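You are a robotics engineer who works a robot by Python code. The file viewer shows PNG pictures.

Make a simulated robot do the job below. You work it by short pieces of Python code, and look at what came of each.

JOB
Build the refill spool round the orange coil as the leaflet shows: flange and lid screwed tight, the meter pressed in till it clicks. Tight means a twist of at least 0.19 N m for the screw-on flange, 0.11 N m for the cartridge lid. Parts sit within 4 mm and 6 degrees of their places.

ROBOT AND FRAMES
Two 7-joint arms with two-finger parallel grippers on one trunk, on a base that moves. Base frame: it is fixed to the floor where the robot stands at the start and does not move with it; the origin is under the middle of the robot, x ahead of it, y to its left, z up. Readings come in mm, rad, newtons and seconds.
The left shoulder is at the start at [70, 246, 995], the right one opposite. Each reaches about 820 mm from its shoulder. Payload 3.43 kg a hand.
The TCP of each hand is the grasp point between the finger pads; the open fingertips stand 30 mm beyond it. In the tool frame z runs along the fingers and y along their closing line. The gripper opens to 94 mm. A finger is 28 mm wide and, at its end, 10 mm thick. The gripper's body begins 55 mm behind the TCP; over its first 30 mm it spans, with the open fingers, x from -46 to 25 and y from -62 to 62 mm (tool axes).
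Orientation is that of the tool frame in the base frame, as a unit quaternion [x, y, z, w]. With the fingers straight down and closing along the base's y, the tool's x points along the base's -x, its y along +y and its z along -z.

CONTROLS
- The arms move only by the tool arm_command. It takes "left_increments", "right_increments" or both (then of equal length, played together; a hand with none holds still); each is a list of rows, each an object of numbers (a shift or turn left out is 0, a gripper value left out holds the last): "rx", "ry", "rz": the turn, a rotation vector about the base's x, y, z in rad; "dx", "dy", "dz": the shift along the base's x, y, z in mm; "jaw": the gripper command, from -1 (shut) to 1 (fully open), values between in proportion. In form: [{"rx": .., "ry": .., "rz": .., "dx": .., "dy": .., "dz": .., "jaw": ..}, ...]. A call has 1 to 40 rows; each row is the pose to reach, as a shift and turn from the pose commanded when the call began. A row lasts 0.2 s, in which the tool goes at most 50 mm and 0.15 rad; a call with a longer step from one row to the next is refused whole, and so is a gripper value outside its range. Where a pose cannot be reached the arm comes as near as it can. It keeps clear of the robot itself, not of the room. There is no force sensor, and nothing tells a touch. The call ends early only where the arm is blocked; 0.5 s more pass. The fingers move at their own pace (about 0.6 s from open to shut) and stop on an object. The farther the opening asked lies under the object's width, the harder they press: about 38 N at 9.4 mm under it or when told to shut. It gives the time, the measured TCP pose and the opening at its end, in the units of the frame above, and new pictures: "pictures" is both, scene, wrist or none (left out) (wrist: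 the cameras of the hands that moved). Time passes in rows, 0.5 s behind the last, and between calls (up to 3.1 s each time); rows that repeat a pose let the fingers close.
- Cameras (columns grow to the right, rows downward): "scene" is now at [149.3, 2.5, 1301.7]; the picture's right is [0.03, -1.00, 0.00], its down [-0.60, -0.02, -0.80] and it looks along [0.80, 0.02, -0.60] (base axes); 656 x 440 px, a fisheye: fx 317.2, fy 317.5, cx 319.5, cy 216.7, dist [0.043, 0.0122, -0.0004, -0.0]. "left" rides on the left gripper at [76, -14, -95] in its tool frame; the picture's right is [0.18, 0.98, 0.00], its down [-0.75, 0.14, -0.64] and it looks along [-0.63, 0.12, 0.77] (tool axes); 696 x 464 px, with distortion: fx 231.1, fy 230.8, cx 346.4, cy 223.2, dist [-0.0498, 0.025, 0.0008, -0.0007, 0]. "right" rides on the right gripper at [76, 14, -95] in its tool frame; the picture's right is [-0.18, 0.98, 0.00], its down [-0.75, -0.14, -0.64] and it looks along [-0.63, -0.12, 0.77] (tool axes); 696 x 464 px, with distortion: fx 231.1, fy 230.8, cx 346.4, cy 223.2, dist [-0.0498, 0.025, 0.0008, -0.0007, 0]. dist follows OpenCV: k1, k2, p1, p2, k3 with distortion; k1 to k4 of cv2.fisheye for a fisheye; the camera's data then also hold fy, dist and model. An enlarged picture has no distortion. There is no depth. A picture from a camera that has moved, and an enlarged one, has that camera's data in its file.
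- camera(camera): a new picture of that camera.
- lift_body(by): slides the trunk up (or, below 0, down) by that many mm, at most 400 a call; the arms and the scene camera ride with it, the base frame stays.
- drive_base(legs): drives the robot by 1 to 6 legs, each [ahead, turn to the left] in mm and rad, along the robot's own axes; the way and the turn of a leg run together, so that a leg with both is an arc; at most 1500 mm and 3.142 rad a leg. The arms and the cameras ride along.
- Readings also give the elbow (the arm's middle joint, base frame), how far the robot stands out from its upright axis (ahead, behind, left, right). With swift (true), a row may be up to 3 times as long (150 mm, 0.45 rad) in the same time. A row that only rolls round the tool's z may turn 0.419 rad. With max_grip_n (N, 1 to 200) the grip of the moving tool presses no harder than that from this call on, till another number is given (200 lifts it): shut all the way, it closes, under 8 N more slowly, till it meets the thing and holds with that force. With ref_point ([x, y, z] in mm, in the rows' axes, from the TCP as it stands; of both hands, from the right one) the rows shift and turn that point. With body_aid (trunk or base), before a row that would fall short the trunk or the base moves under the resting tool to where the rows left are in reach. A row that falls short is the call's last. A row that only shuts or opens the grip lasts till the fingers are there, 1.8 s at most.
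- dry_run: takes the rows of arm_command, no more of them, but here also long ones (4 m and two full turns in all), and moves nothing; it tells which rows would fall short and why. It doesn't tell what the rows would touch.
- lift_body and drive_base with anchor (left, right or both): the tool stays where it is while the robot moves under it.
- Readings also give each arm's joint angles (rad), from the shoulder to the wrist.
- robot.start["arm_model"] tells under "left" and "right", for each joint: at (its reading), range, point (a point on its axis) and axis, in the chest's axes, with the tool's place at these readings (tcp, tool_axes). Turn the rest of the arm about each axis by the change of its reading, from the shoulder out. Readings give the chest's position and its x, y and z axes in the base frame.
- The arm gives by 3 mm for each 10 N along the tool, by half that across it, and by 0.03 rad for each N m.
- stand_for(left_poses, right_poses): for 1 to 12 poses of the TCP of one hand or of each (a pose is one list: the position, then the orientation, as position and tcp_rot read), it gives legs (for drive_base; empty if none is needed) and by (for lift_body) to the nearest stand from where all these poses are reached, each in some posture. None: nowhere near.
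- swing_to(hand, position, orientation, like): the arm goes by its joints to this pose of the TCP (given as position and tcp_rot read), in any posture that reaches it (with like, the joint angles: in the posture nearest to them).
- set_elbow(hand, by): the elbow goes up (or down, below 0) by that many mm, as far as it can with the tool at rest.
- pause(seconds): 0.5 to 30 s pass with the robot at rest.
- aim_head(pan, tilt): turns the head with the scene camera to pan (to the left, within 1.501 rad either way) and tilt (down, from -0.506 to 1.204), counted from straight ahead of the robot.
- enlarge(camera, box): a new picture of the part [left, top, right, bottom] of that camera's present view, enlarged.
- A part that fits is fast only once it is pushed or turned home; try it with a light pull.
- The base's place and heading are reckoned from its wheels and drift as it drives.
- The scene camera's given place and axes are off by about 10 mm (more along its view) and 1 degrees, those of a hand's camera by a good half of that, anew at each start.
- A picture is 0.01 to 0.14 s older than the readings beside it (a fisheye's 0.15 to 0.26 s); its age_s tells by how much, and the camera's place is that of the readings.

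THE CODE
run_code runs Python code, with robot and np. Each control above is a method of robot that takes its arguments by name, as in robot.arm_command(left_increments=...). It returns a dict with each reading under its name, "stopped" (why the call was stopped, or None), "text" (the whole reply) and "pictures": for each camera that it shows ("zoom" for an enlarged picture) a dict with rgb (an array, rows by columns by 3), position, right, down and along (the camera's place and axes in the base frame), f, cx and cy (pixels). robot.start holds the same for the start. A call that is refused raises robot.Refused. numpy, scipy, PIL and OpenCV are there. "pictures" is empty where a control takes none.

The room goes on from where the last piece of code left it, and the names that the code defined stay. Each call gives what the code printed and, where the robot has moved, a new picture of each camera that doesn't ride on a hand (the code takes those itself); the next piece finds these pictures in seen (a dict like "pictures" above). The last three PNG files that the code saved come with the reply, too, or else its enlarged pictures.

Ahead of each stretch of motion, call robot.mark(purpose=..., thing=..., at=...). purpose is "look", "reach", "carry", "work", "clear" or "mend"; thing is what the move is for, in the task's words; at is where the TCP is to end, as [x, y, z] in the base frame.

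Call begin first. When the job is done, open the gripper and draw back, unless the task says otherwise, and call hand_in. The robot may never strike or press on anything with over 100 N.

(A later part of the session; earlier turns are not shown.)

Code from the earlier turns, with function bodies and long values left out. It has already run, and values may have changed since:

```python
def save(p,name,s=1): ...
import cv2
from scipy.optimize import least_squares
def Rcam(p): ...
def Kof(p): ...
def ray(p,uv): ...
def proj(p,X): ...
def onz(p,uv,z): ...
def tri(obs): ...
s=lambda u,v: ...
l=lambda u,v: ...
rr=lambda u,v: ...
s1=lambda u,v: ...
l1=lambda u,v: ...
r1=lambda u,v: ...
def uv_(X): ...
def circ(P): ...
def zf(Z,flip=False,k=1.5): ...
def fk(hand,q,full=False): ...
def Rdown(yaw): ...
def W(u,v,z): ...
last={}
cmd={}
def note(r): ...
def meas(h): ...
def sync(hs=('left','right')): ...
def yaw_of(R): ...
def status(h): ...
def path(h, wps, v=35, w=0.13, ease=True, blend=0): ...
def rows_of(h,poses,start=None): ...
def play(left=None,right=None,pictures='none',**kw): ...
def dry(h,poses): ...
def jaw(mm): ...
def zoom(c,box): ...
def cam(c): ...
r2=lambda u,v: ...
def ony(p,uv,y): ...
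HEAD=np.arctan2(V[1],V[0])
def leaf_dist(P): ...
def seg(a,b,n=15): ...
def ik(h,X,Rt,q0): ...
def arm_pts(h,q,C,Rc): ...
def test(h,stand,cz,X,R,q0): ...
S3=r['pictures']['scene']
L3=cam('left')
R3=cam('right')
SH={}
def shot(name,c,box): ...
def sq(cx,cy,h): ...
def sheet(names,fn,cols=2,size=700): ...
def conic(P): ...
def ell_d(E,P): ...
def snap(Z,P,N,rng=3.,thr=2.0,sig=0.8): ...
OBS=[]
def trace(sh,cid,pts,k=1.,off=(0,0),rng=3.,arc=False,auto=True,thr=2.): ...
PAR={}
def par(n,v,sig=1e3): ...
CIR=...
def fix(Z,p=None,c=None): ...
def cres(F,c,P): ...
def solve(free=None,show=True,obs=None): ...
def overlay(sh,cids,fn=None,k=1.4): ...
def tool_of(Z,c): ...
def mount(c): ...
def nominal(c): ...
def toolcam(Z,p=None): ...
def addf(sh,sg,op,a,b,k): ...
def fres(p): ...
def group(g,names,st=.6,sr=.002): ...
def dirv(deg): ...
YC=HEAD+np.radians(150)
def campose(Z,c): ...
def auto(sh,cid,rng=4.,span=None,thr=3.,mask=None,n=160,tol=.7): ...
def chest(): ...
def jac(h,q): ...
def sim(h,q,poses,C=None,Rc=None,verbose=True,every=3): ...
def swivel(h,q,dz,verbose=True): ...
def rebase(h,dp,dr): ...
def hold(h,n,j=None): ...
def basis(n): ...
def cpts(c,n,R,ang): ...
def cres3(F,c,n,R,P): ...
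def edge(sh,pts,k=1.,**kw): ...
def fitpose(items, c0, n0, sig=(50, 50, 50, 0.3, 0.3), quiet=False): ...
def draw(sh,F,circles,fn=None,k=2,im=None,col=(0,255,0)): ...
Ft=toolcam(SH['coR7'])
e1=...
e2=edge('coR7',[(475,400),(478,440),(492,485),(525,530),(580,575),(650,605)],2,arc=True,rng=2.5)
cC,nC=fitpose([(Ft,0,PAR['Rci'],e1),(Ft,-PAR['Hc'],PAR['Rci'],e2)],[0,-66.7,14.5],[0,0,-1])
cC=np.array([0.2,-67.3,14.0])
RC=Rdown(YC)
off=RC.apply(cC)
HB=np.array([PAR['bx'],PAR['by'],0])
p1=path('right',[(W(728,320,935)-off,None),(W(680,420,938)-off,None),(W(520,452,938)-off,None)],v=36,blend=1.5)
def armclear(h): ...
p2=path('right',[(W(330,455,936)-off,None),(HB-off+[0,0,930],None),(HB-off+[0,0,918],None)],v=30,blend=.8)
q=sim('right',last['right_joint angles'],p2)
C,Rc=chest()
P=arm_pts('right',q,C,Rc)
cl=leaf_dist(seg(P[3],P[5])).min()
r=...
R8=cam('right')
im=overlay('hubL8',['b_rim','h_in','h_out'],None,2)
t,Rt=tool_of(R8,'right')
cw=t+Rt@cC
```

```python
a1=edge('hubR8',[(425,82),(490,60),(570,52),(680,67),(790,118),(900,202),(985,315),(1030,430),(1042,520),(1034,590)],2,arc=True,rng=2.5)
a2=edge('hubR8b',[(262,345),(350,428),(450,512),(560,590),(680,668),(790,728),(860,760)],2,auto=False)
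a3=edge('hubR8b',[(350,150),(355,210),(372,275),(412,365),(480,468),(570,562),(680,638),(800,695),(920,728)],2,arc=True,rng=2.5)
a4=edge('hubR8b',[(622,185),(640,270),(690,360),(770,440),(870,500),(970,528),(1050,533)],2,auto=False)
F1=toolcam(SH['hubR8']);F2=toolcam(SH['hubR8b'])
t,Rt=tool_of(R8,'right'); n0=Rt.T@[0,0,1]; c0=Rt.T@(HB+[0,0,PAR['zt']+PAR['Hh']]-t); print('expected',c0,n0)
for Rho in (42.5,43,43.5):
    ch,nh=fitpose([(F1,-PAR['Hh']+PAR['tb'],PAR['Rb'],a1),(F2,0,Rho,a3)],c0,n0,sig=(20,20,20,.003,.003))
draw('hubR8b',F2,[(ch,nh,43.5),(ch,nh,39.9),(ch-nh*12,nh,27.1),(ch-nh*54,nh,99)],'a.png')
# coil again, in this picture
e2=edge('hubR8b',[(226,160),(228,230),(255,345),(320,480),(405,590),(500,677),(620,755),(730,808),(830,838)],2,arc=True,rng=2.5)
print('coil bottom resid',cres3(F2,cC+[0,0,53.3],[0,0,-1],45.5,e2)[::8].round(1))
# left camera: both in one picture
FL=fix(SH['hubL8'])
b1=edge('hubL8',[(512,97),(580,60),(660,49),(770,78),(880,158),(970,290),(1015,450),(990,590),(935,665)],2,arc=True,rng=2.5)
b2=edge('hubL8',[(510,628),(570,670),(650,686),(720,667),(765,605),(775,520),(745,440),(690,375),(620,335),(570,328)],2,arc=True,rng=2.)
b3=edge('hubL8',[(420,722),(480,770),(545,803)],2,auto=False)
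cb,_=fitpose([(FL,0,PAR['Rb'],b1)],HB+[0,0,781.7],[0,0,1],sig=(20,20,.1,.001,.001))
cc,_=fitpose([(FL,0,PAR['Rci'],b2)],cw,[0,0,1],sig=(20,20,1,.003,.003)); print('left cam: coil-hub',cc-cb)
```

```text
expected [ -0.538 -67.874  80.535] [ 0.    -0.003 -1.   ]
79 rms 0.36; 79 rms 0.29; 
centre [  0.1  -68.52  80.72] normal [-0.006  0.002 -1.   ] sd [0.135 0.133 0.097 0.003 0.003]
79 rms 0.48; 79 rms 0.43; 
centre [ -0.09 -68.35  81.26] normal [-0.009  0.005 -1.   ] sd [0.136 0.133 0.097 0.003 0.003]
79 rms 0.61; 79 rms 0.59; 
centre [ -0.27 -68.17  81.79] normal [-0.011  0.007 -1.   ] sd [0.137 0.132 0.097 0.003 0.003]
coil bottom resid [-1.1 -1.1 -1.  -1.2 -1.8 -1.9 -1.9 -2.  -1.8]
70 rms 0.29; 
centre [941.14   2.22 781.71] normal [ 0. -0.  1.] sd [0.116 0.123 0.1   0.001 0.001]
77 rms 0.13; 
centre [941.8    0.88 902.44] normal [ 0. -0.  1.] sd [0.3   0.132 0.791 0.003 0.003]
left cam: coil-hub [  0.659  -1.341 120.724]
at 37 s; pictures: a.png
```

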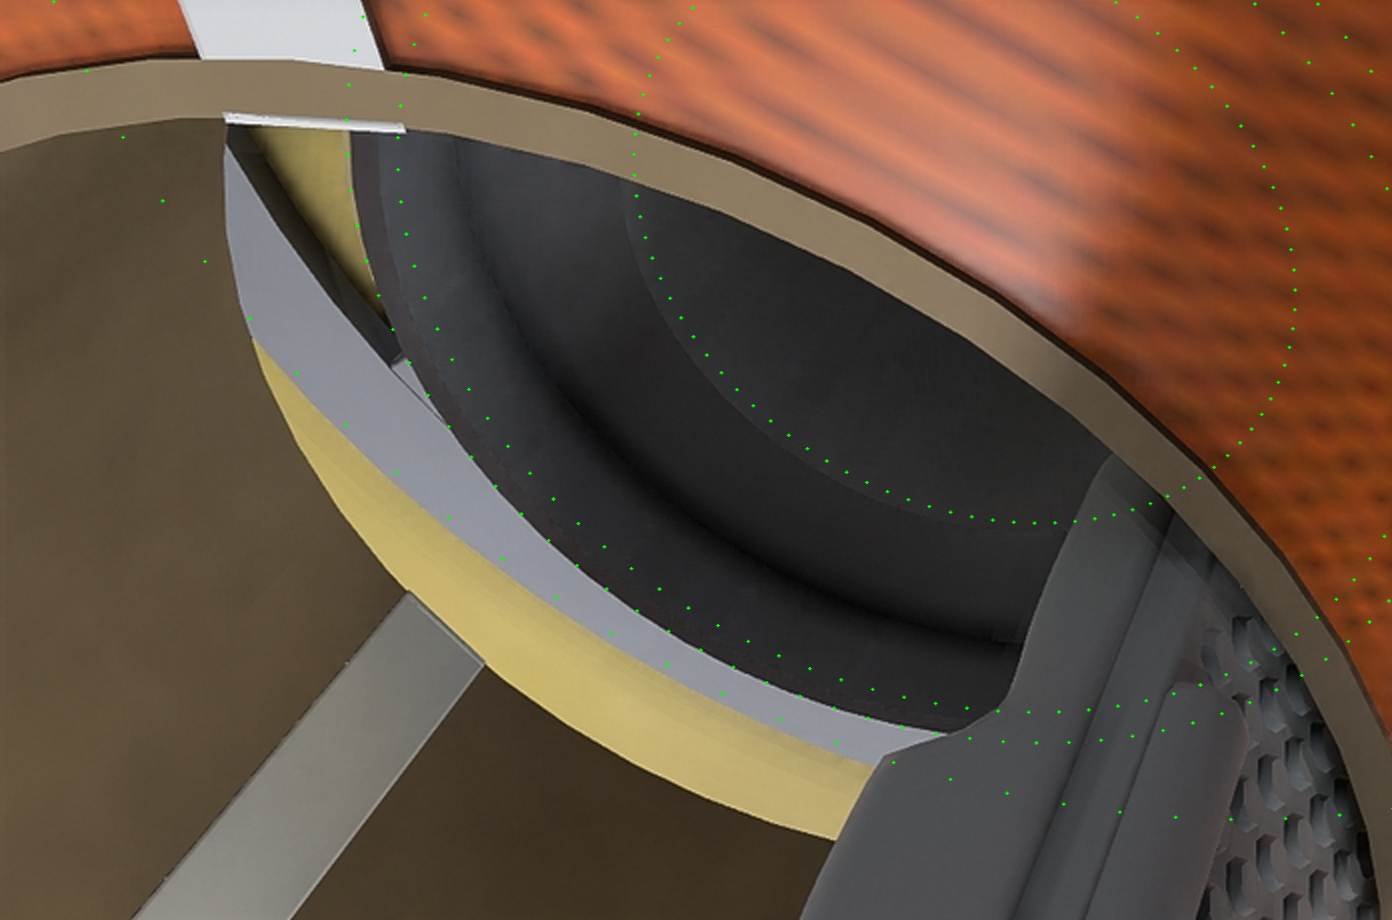

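```python
p,R=cmd['right']; p=p+[-.3,1.25,0]
ps=path('right',[(p+[0,0,-6],None),(p+[0,0,-49.3],None)],v=8)
robot.mark(purpose='carry',thing='orange coil',at=[float(x) for x in ps[-1][0]])
r=play(right=ps)
R9=cam('right'); campose(R9,'right'); shot('hubR9','right',[60,0,460,330]); save(SH['hubR9'],'a.png',2)
shot('hubL9','left',sq(272,100,62)); overlay('hubL9',['b_rim','h_in','h_out'],'b.png',2);
```

```text
right pos [938.  -65.4 869.7] uv [322. 421.] err [-0.3 -1.3  1. ] rot err [ 0.002  0.004 -0.003] yaw 3.082 open 47.1 q [1.487, 0.056, 1.072, 1.155, -1.084, -1.265, -1.173] elbow [906.9, -361.7, 1216.4] chest z 1253.9
right by camera: err [ 0.1 -1.7 -0.3] [ 0.001  0.    -0.002]
at 39 s; pictures: scene, a.png, b.png
```

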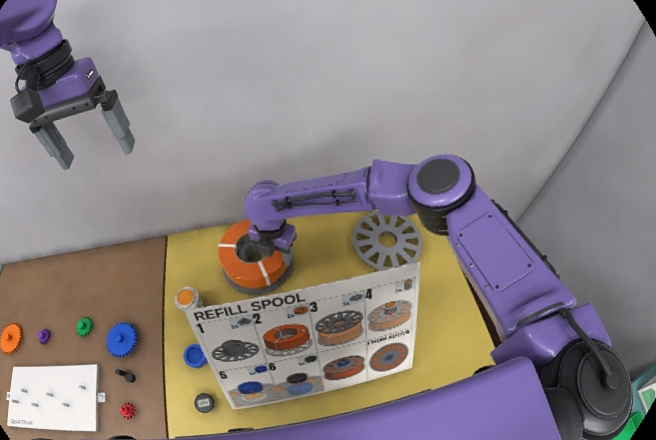

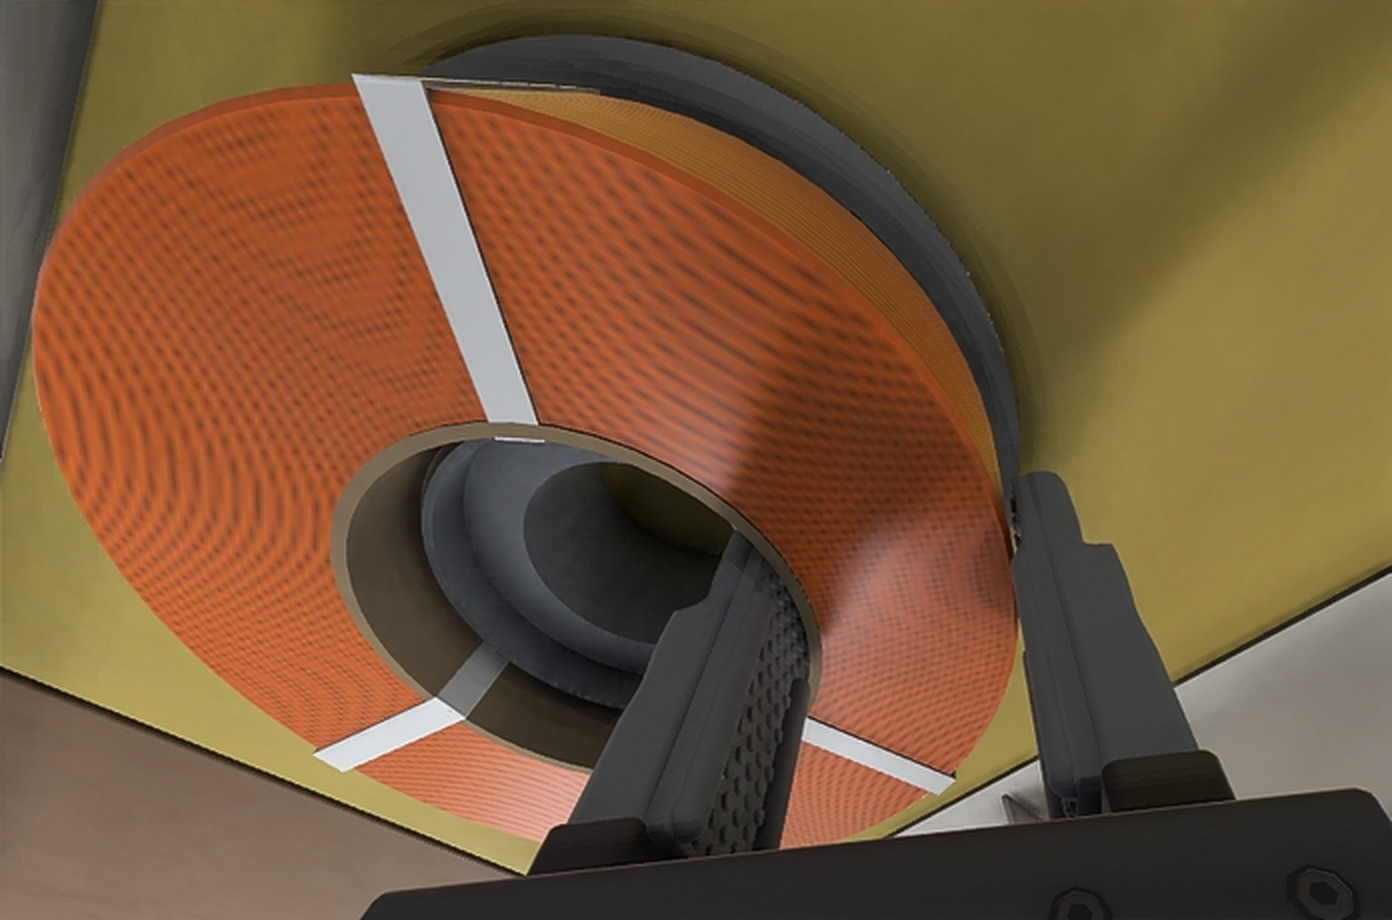

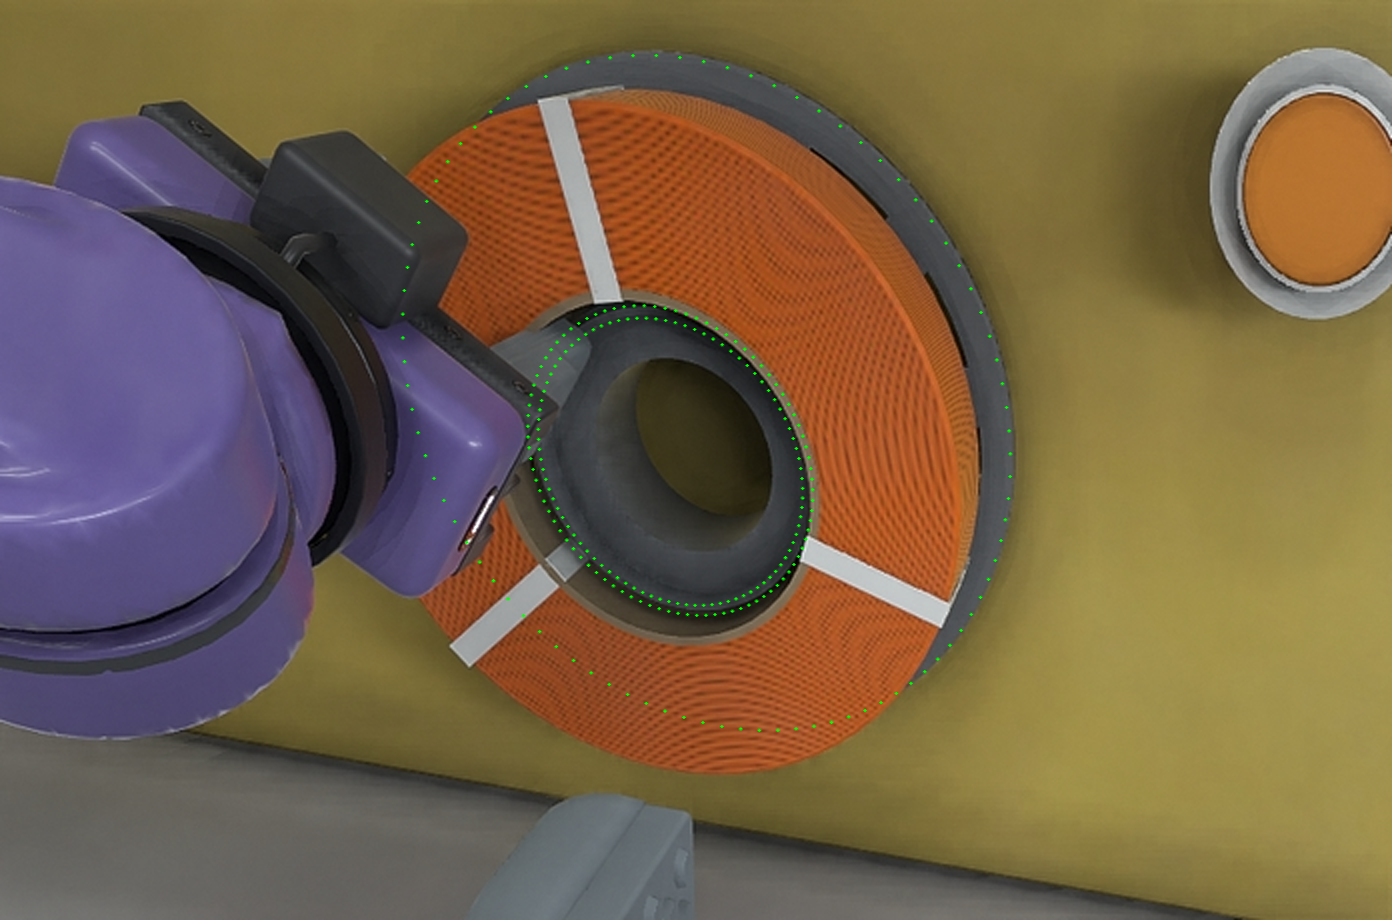

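```python
p,R=cmd['right']; p=p+[0,0,-2]
robot.mark(purpose='clear',thing='orange coil',at=[float(x) for x in p])
r=play(right=[(p,R,None),(p,R,None),(p,R,jaw(58))])
R10=cam('right'); campose(R10,'right'); shot('hubR10','right',[60,0,460,330]); group('gR10',['hubR10'])
CIR['c4_in']=lambda p:(p['c4x'],p['c4y'],p['zt']+p['tb']+p['Hc'],p['Rci']); par('c4x',PAR['bx']); par('c4y',PAR['by']); par('Rho',42.3,1)
overlay('hubR10',['b_rim','h_in','h_out','h_bore','c4_in'],'a.png',2)
shot('hubR10b','right',[175,130,320,245]); group('gR10',['hubR10b']); save(SH['hubR10b'],'b.png',2)
shot('hubL10','left',sq(272,100,62)); overlay('hubL10',['b_rim','h_in','h_bore','c4_in'],'c.png',2);
```

```text
right pos [939.8 -65.1 866.9] uv [323. 423.] err [ 1.5 -1.   0.2] rot err [ 0.002  0.002 -0.005] yaw 3.08 open 58.4 q [1.48, 0.047, 1.068, 1.136, -1.08, -1.264, -1.182] elbow [900.5, -357.8, 1213.1] chest z 1253.5
right by camera: err [ 0.4 -0.8  0.7] [-0.    -0.002 -0.003]
at 41 s; pictures: scene, a.png, b.png, c.png
```

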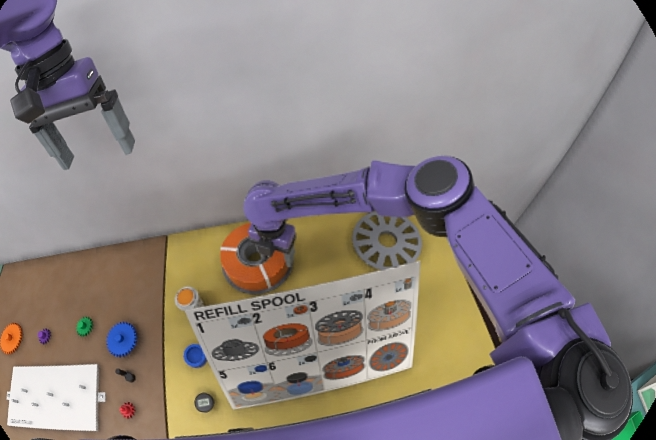

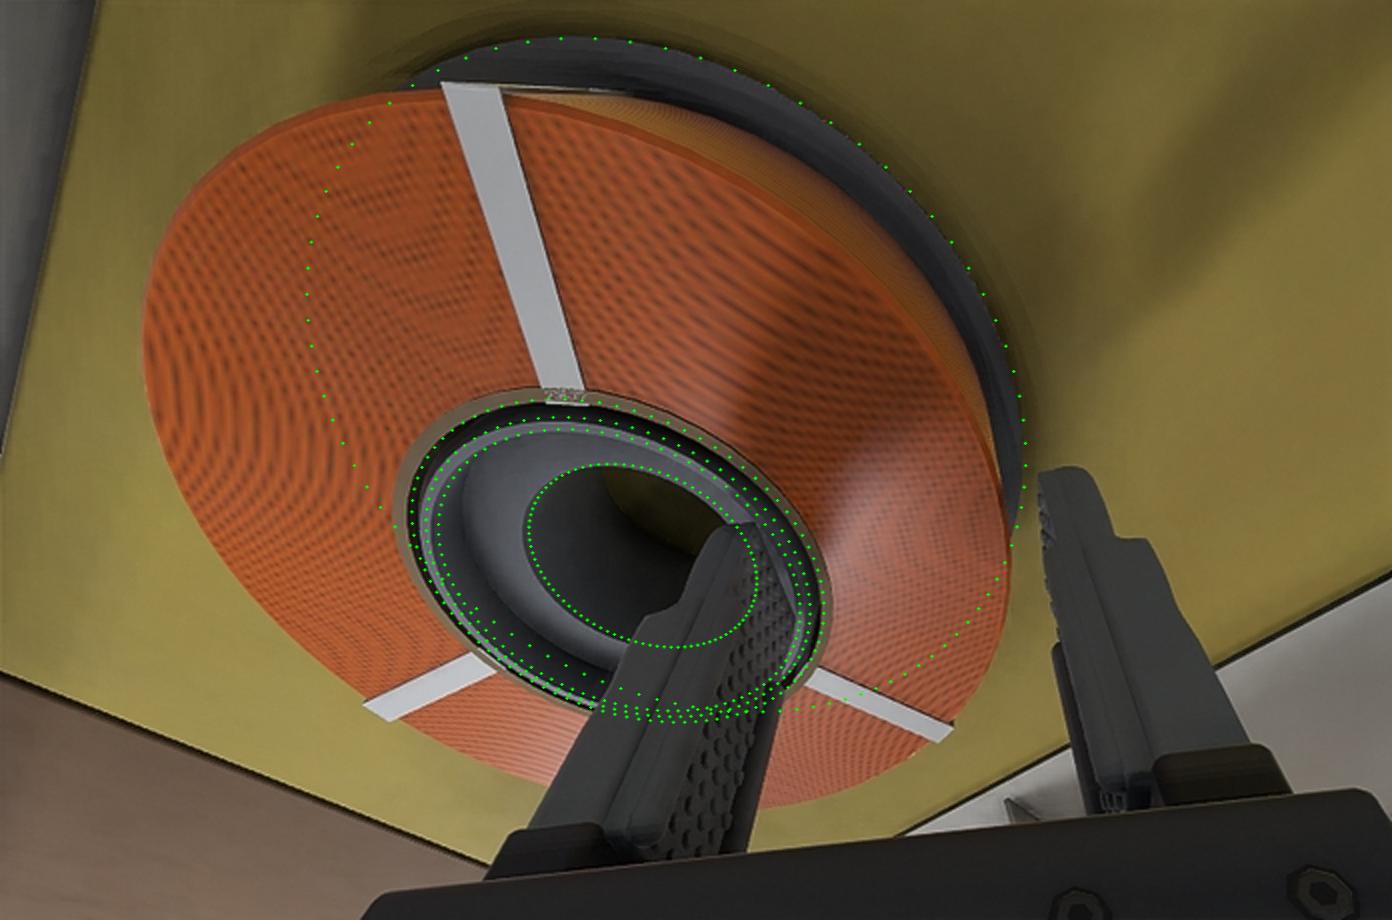

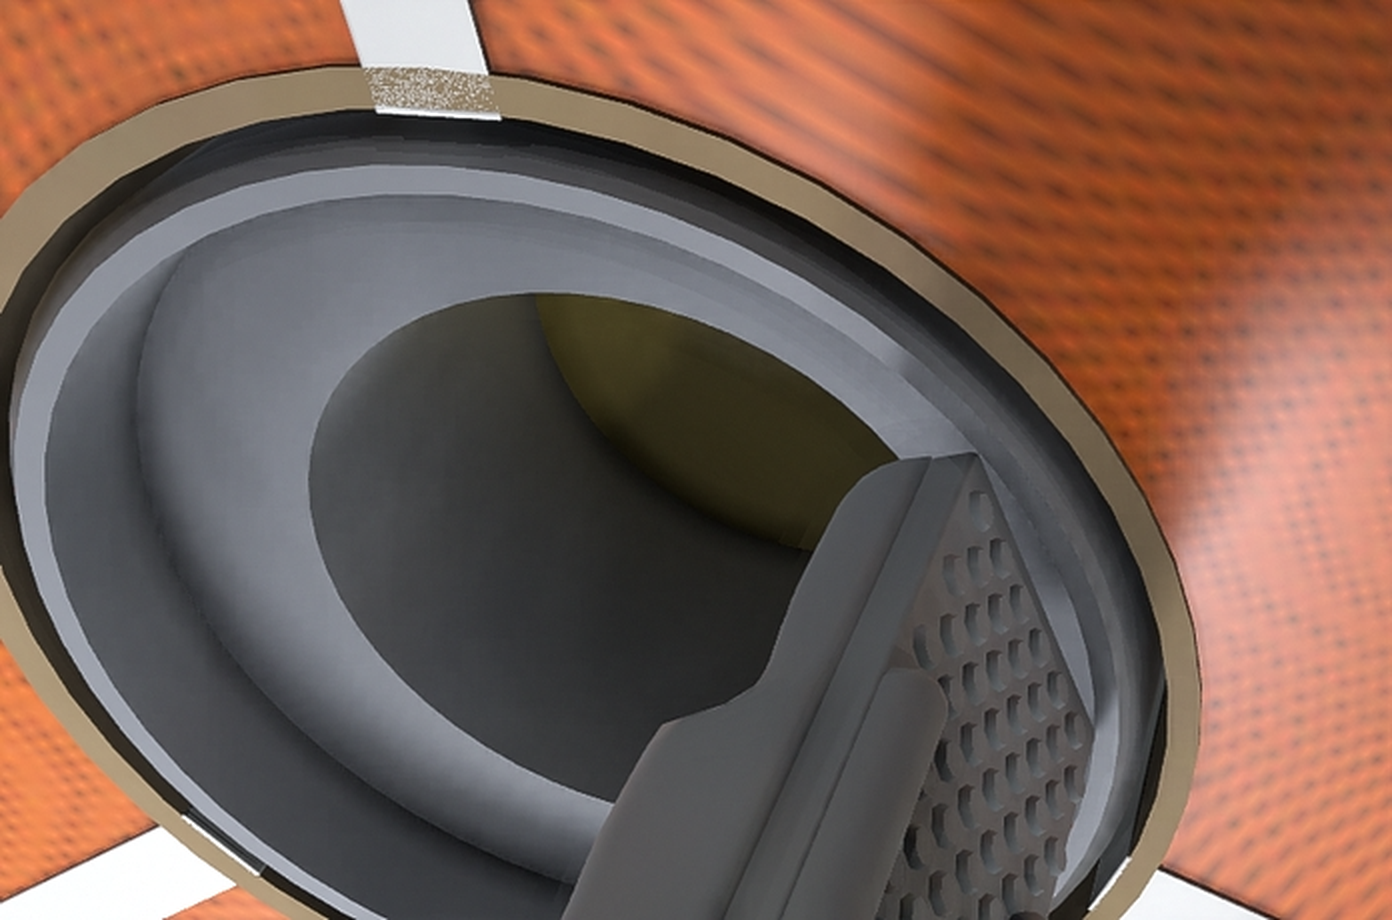

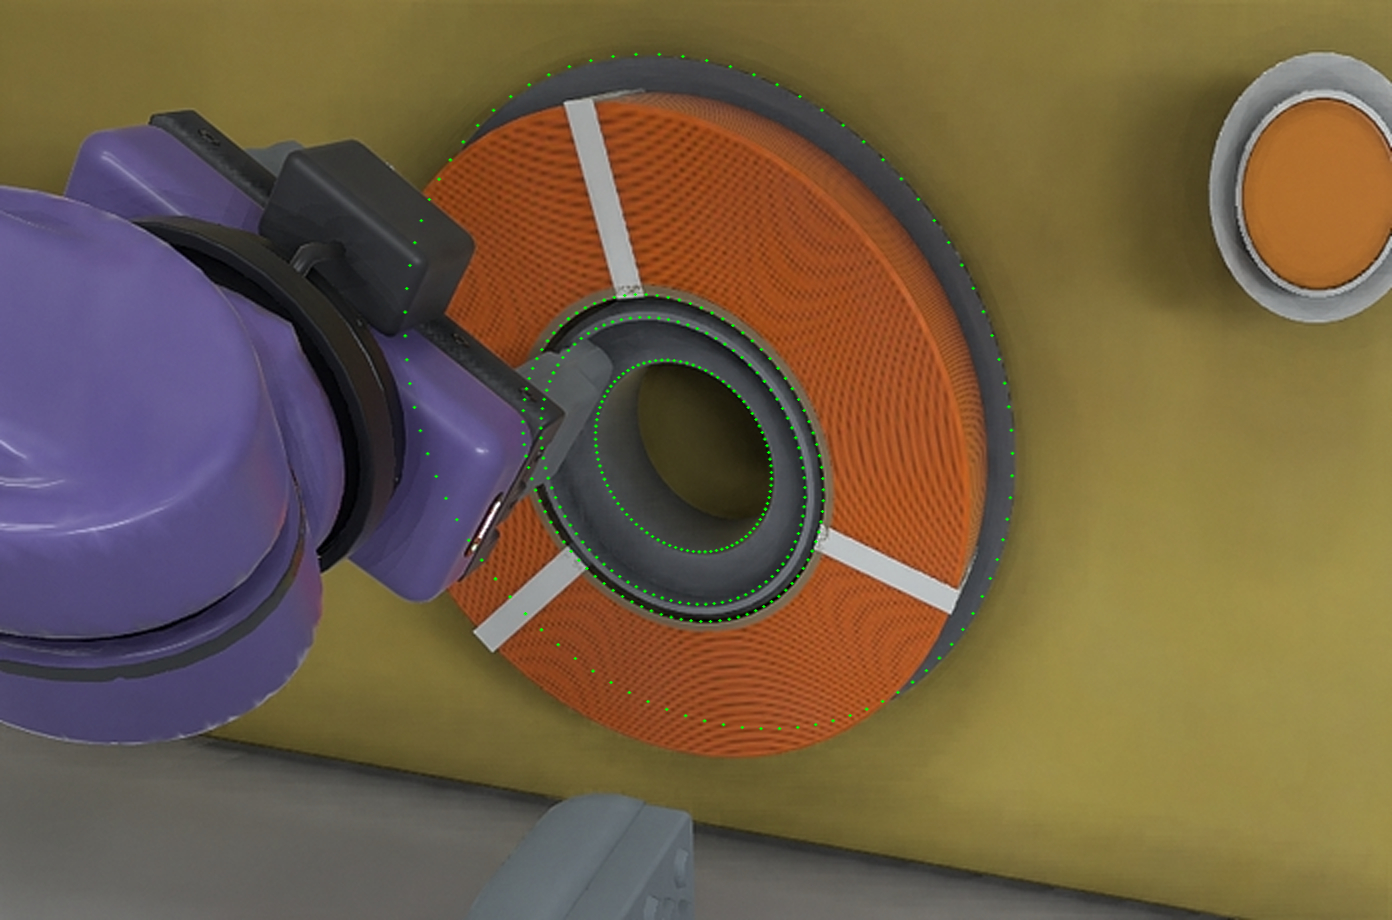

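```python
trace('hubR10b','h_in',[(560,917),(400,870),(200,760),(90,620),(45,470),(80,340),(200,238),(420,194),(620,228),(800,315),(900,390)],2,arc=True,rng=3) if False else None
auto('hubR10b','h_bore',rng=8,mask=lambda Q:(Q[:,0]<290)|(Q[:,1]<222),thr=1.5)
auto('hubR10b','h_in',rng=6,mask=lambda Q:(Q[:,0]<260)|(Q[:,1]<190),thr=1.5)
auto('hubR10b','h_out',rng=6,mask=lambda Q:(Q[:,0]<260)|(Q[:,1]<190),thr=1.5)
auto('hubR10','b_rim',rng=3,mask=lambda Q:(Q[:,0]>215)&(Q[:,1]<225),thr=1.5)
OBS[:]=[o for o in OBS if o[0] not in('coR5','coR6') and (o[0],o[1])!=('coR4','c_out')]
solve()
overlay('hubR10b',['h_in','h_out','h_bore'],'a.png',2)
fS3=fix(S3,c='scene'); fR3=fix(R3,c='right'); fL3=fix(L3,c='left')
print('back edge',[uv_(onz(fS3,(u/2,v/2),778)) for u,v in [(335,471),(846,386)]],uv_(onz(fL3,(553/1.5,248/1.5),778)),uv_(onz(fR3,(258/1.5,75/1.5),778)))
Zw=zoom('scene',[450,235,510,295]); Zw['cam']='scene'; save(Zw,'b.png',1.2)
Zw2=zoom('right',[0,0,140,330]); Zw2['cam']='right'; save(Zw2,'c.png',1.2)
for z in (0,80): print('skirting',z,[uv_(onz(fS3,(u/2,v/2),z)) for u,v in [(925,540),(966,530),(920,527),(975,513)]])
```

```text
hubR10b h_bore 49 shift [-0.   1.4 -7.4]
hubR10b h_in 18 shift [-0.5 -5.7  1.1]
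hubR10b h_out 28 shift [-0.2  1.1  1. ]
hubR10 b_rim 41 shift [-3.2  1.3 -4.9]
code16:90: RuntimeWarning: invalid value encountered in sqrt
  sd=np.sqrt(np.diag(np.linalg.pinv(o.jac.T@o.jac)))
hubS3/h_in:1.09  hubS3/h_bore:1.13  hubL3/b_rim:0.17  hubL3/h_in:0.49  hubL3/h_bore:0.45  hubR3/b_rim:0.15  hubR3/h_bore:0.22  flS3/f_rim:0.26  flS3/f_hole:0.18  flR3/f_rim:0.26  flR3/f_hole:0.13  flL3/f_hole:0.12  coS3/c_in:0.19  coR3/c_in:0.22  coR3/c_out:0.23  coR4/c_in:0.20  coR4/c_bot:0.75  hubR10b/h_bore:0.83  hubR10b/h_in:0.76  hubR10b/h_out:0.48  hubR10/b_rim:0.41  
scene_t0 -3.4±1.2; scene_r0 0.0118±0.0012; scene_t1 2.4±1.1; scene_r1 0.0037±0.0014; scene_t2 -4.3±0.9; scene_r2 0.0032±0.0010; left_t0 -2.9±0.4; left_r0 -0.0046±0.0023; left_t1 3.4±0.4; left_r1 0.0046±0.0021; left_t2 4.0±0.9; left_r2 -0.0016±0.0016; right_t0 4.8±0.3; right_r0 0.0104±0.0014; right_t1 -3.8±0.4; right_r1 0.0047±0.0017; right_t2 6.9±0.9; right_r2 0.0020±0.0014; zt 777.9±1.0; bx 943.3±0.5; by 1.3±0.5; fx 1096.4±0.5; fy -329.5±0.5; cx 898.0±0.6; cy -502.3±0.5; Rb 99.0±0.1; Rhin 40.1±0.1; Hh 56.5±0.4; Rbore 27.0±0.0; Hl 46.4±0.4; Rf 98.9±0.1; Rfh 27.1±0.0; Hf 15.7±0.4; Rci 45.4±0.1; Rco 90.0±0.1; Hc 54.0±0.3; tb 4.2±0.4; pw 13.7±0.1; pz 29.9±0.4; pd 0.8±0.3; c2x 895.0±nan; c2y -552.0±0.0; c3x 865.0±nan; c3y -545.0±nan; Rho 41.8±0.1; Rwin 88.0±3.0; c4x 942.6±0.0; c4y 1.9±0.0
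back edge [array([ -5., 592.]), array([810., 596.])] [ -7. 593.] [811. 597.]
skirting 0 [array([1299.,  598.]), array([1444.,  595.]), array([1302.,  641.]), array([1501.,  640.])]
skirting 80 [array([1249.,  568.]), array([1386.,  566.]), array([1252.,  609.]), array([1441.,  608.])]
at 41 s; pictures: a.png, b.png, c.png
```

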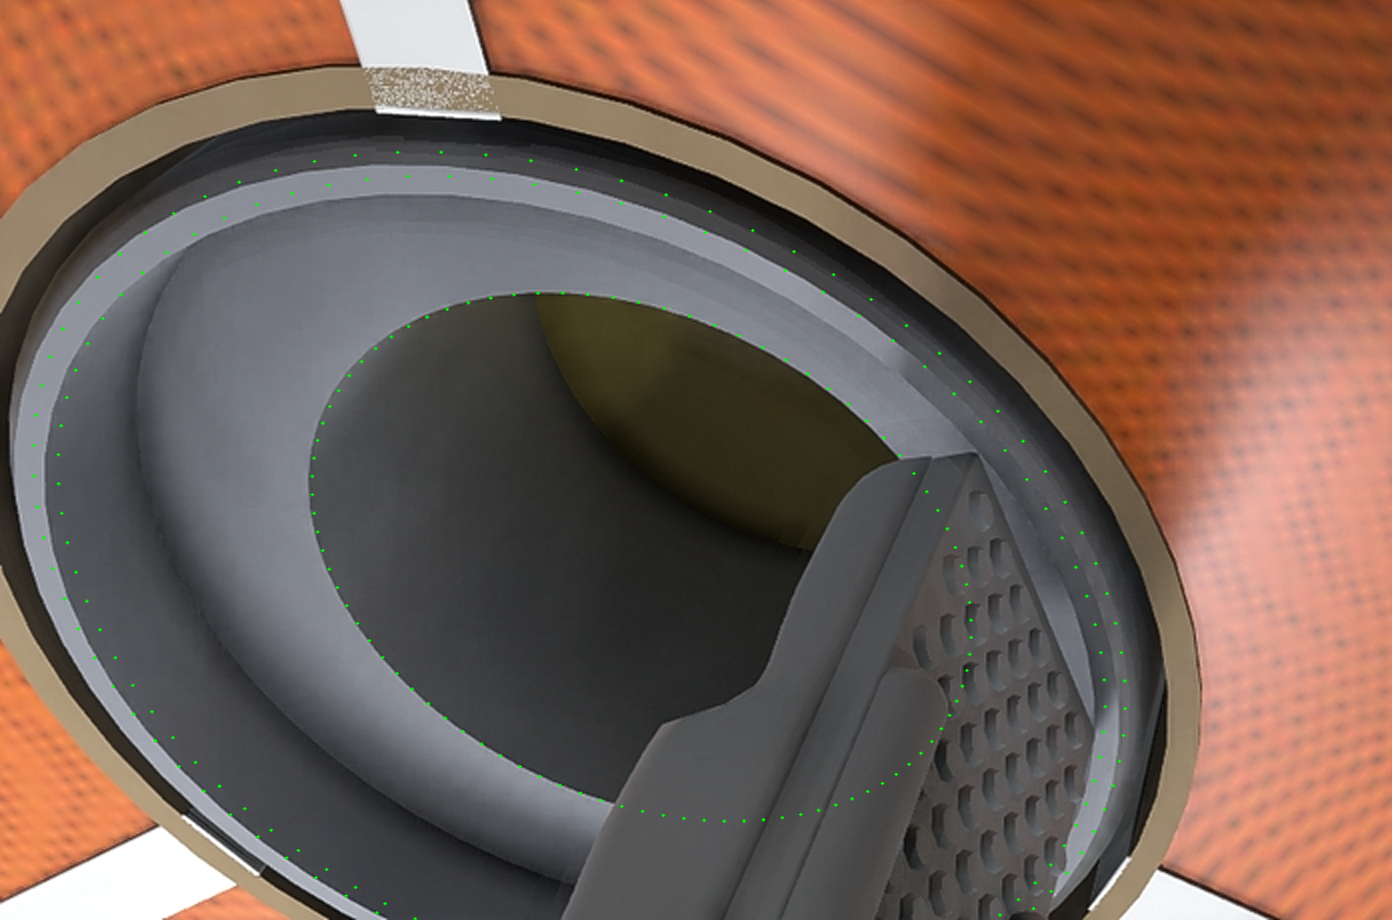

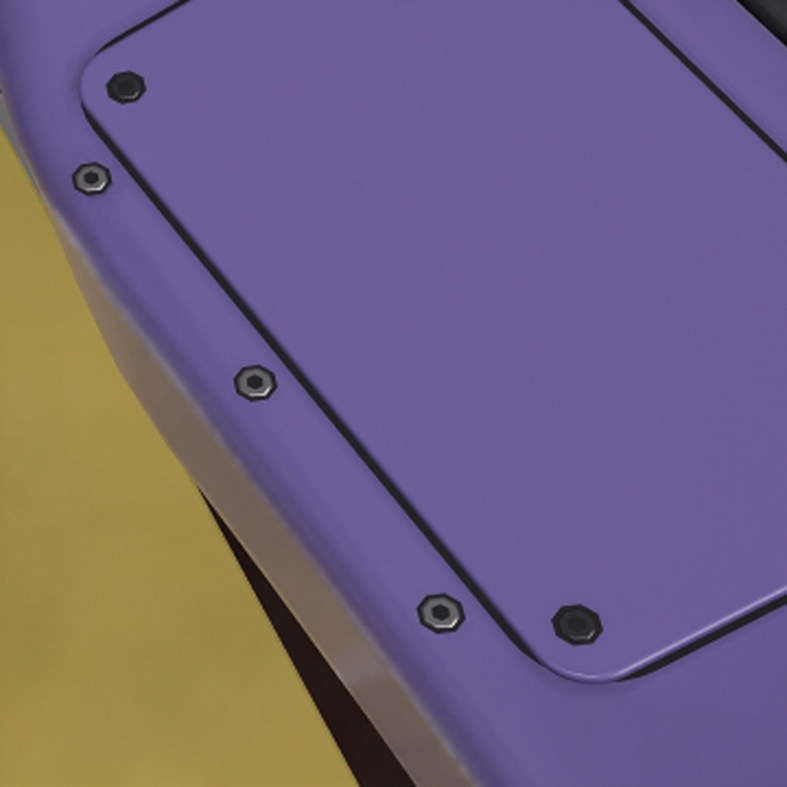

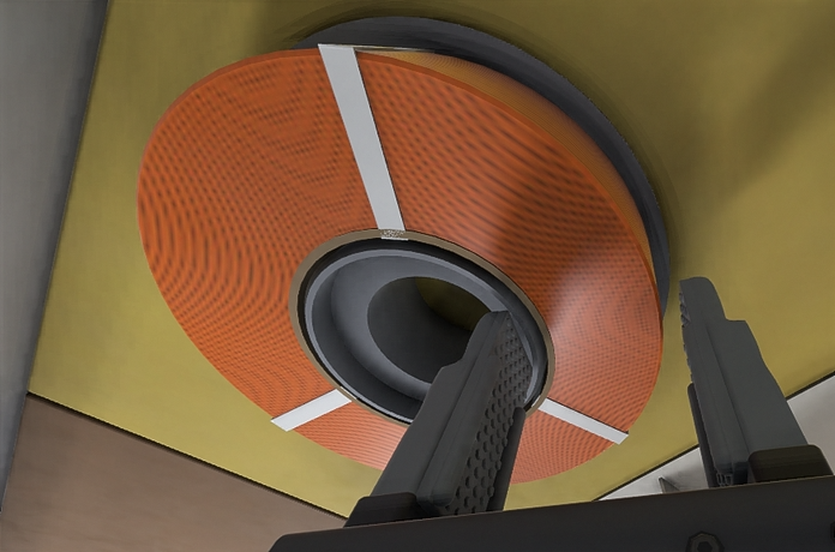

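```python
for n in ('c2x','c2y','c3x','c3y','Rwin'): PAR.pop(n)
print(trace('hubR10b','h_in',[(380,905),(200,772),(95,635),(45,475),(80,340),(200,238),(420,194),(620,228),(800,318),(890,385)],2,arc=True,rng=3),
trace('hubR10b','h_out',[(300,882),(170,775),(65,640),(15,470),(50,325),(180,215),(420,165),(620,197),(800,285),(900,350)],2,arc=True,rng=3),
trace('hubR10b','h_bore',[(610,802),(480,745),(370,648),(309,490),(335,385),(420,318),(550,293),(700,318),(820,385),(895,455)],2,arc=True,rng=3),
trace('hubR10b','c4_in',[(10,565),(80,690),(180,808)],2,auto=False),
trace('hubR10','b_rim',[(420,80),(490,48),(580,36),(700,57),(820,118),(930,220),(1000,335),(1023,440),(1016,520)],2,arc=True,rng=2.5))
OBS[:]=[o for o in OBS if o[1]!='c4_in']
PAR.pop('c4x');PAR.pop('c4y')
solve()
overlay('hubR10b',['h_in','h_out','h_bore'],'a.png',2);
```

```text
44 77 80 3 77
hubS3/h_in:0.14  hubS3/h_bore:0.12  hubL3/b_rim:0.16  hubL3/h_in:0.12  hubL3/h_bore:0.10  hubR3/b_rim:0.14  hubR3/h_bore:0.16  flS3/f_rim:0.23  flS3/f_hole:0.20  flR3/f_rim:0.26  flR3/f_hole:0.14  flL3/f_hole:0.10  coS3/c_in:0.20  coR3/c_in:0.23  coR3/c_out:0.24  coR4/c_in:0.19  coR4/c_bot:0.69  hubR10b/h_in:0.63  hubR10b/h_out:0.20  hubR10b/h_bore:0.12  hubR10/b_rim:0.27  
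scene_t0 -4.7±1.2; scene_r0 0.0087±0.0012; scene_t1 -0.0±1.1; scene_r1 0.0041±0.0014; scene_t2 -4.5±0.9; scene_r2 0.0037±0.0010; left_t0 -3.1±0.4; left_r0 -0.0028±0.0023; left_t1 3.6±0.4; left_r1 0.0059±0.0021; left_t2 4.4±0.9; left_r2 -0.0011±0.0016; right_t0 5.2±0.3; right_r0 0.0063±0.0013; right_t1 -4.5±0.3; right_r1 0.0019±0.0017; right_t2 7.4±0.9; right_r2 0.0002±0.0014; zt 777.8±1.0; bx 942.5±0.5; by 1.9±0.5; fx 1095.9±0.5; fy -328.8±0.5; cx 897.7±0.6; cy -501.9±0.5; Rb 99.0±0.1; Rhin 39.9±0.1; Hh 58.4±0.4; Rbore 27.1±0.0; Hl 46.4±0.4; Rf 98.9±0.1; Rfh 27.1±0.0; Hf 15.3±0.4; Rci 45.4±0.1; Rco 90.0±0.1; Hc 53.7±0.3; tb 4.2±0.4; pw 13.7±0.1; pz 29.9±0.4; pd 0.7±0.3; Rho 41.9±0.1
at 41 s; pictures: a.png
```

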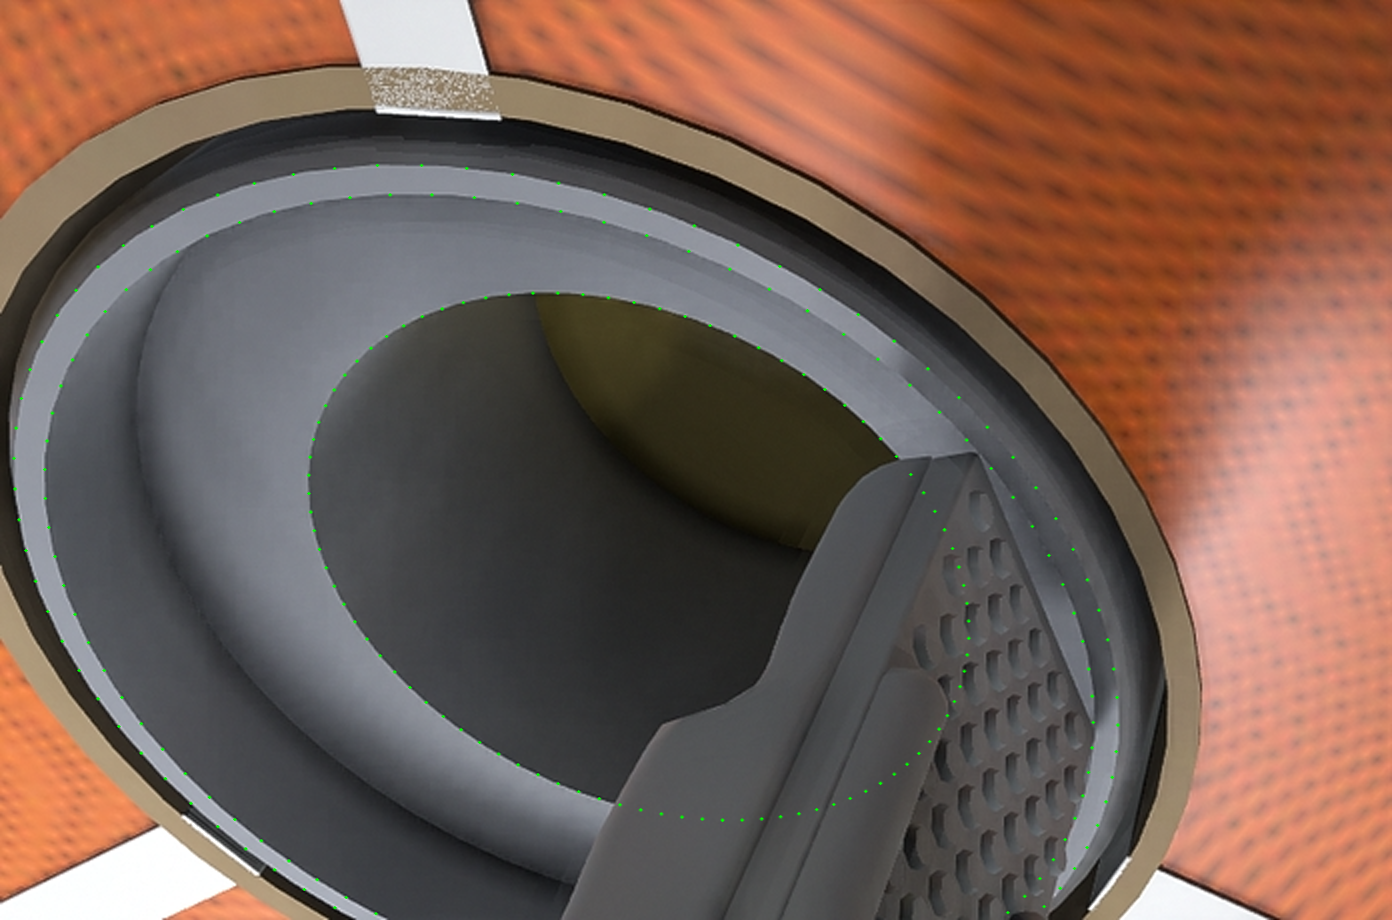

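```python
HB=np.array([PAR['bx'],PAR['by'],0]); FC=np.array([PAR['fx'],PAR['fy'],0])
def orb(c,th,z,r=61.1): return np.r_[(c+dirv(th)*r)[:2],z],Rdown(HEAD+np.radians(th+180))
TH0=5
pa=path('right',[(cmd['right'][0]+[0,0,25],None,jaw(70)),(W(560,440,890),Rdown(HEAD+np.radians(175)),jaw(88)),orb(FC,TH0,850)+(jaw(88),)],v=36,blend=1.2)
q=sim('right',last['right_joint angles'],pa,every=4)
k_=cmd['right']; cmd['right']=pa[-1][:2]
pb=path('right',[orb(FC,TH0,810),orb(FC,TH0,895),orb(HB,TH0,895),orb(HB,TH0,862)]); cmd['right']=k_
q=sim('right',q,pb,every=5)
pc=[orb(HB,t,860)+(None,) for t in np.arange(TH0,-151,-7.75)]
q=sim('right',q,pc,every=2)
dry('right',pa+pb+pc)
```

```text
0 [ 1.5   0.06  1.07  1.16 -1.07 -1.28 -1.17] elbow [572. 258.] 1220.0 clear 139.0 err 0.0
4 [ 1.57  0.38  1.07  1.4  -1.13 -1.26 -1.45] elbow [664. 248.] 1238.0 clear 149.0 err 0.0
8 [ 1.56  0.69  1.08  1.47 -1.18 -1.26 -1.93] elbow [746. 210.] 1236.0 clear 151.0 err 0.0
12 [ 1.45  0.85  1.11  1.31 -1.17 -1.2  -2.42] elbow [781. 179.] 1216.0 clear 185.0 err 0.0
13 [ 1.44  0.85  1.12  1.28 -1.16 -1.2  -2.47] elbow [783. 177.] 1214.0 clear 190.0 err 0.0
0 [ 1.42  0.84  1.12  1.26 -1.17 -1.17 -2.48] elbow [779. 179.] 1208.0 clear 186.0 err 0.0
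5 [ 1.55  0.83  1.11  1.42 -1.15 -1.29 -2.29] elbow [779. 184.] 1236.0 clear 184.0 err 0.0
10 [ 1.53  0.44  1.13  1.33 -1.12 -1.31 -1.98] elbow [681. 242.] 1230.0 clear 153.0 err 0.0
15 [ 1.41 -0.01  1.16  0.91 -1.06 -1.36 -1.92] elbow [553. 253.] 1196.0 clear 134.0 err 0.0
16 [ 1.39 -0.02  1.16  0.87 -1.07 -1.34 -1.94] elbow [549. 251.] 1189.0 clear 126.0 err 0.0
0 [ 1.38 -0.02  1.16  0.87 -1.07 -1.34 -1.94] elbow [548. 250.] 1187.0 clear 124.0 err 0.0
2 [ 1.42  0.01  1.11  0.99 -1.07 -1.3  -1.61] elbow [558. 253.] 1198.0 clear 128.0 err 0.0
4 [ 1.46  0.01  1.06  1.07 -1.06 -1.26 -1.29] elbow [560. 255.] 1207.0 clear 129.0 err 0.0
6 [ 1.49 -0.    1.02  1.12 -1.05 -1.22 -0.98] elbow [556. 256.] 1215.0 clear 128.0 err 0.0
8 [ 1.52 -0.04  0.98  1.13 -1.02 -1.19 -0.69] elbow [545. 256.] 1221.0 clear 126.0 err 0.0
10 [ 1.53 -0.09  0.94  1.12 -0.98 -1.17 -0.41] elbow [531. 254.] 1225.0 clear 124.0 err 0.0
12 [ 1.54 -0.16  0.91  1.07 -0.93 -1.16 -0.15] elbow [514. 250.] 1226.0 clear 122.0 err 0.0
14 [ 1.53 -0.22  0.89  0.98 -0.87 -1.17  0.1 ] elbow [495. 245.] 1223.0 clear 121.0 err 0.0
16 [ 1.5  -0.3   0.86  0.86 -0.8  -1.19  0.32] elbow [476. 237.] 1215.0 clear 119.0 err 0.0
18 [ 1.45 -0.37  0.84  0.7  -0.73 -1.24  0.54] elbow [456. 225.] 1202.0 clear 114.0 err 0.0
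20 [ 1.35 -0.4   0.84  0.45 -0.7  -1.33  0.73] elbow [449. 216.] 1179.0 clear 105.0 err 0.073
right hand would fall short: row 26 (row 26: the arm would meet the robot's body; short by 7.0 mm and 0.122 rad; the last pose is in reach with the trunk moved by -50.0 mm; with body_aid the robot looks for a place from which the rows are in reach)
at 41 s; pictures: scene
```

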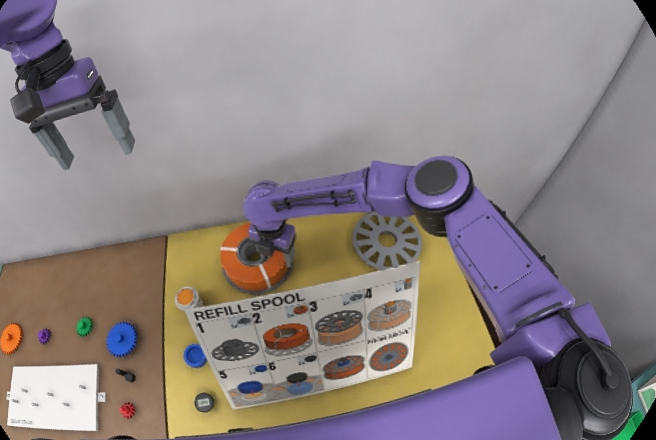

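```python
rebase('right',[.4,-.9,.4],[.001,0.001,-.004])
pa=path('right',[(cmd['right'][0]+[0,0,28],None,jaw(62)),(W(600,445,893),Rdown(HEAD+np.radians(180)),jaw(90)),orb(FC,TH0,848)+(jaw(90),)],v=38,blend=1.0)
robot.mark(purpose='reach',thing='screw-on flange',at=[float(x) for x in orb(FC,TH0,810)[0]])
r=play(right=pa)
R11=cam('right'); campose(R11,'right'); shot('flR11','right',[60,0,460,330]); group('gR11',['flR11'])
overlay('flR11',['f_rim','f_hole'],'a.png',2);
```

```text
right pos [1128.4 -381.   847.7] uv [690. 449.] err [ 0.4 -0.2 -0.3] rot err [ 0.001  0.002 -0.003] yaw -2.59 open 90.5 q [1.431, 0.855, 1.131, 1.279, -1.166, -1.203, -2.466] elbow [927.4, -587.8, 1211.2] chest z 1251.1
right by camera: err [ 0.7 -0.6 -1.3] [ 0.002  0.001 -0.005]
at 44 s; pictures: scene, a.png
```

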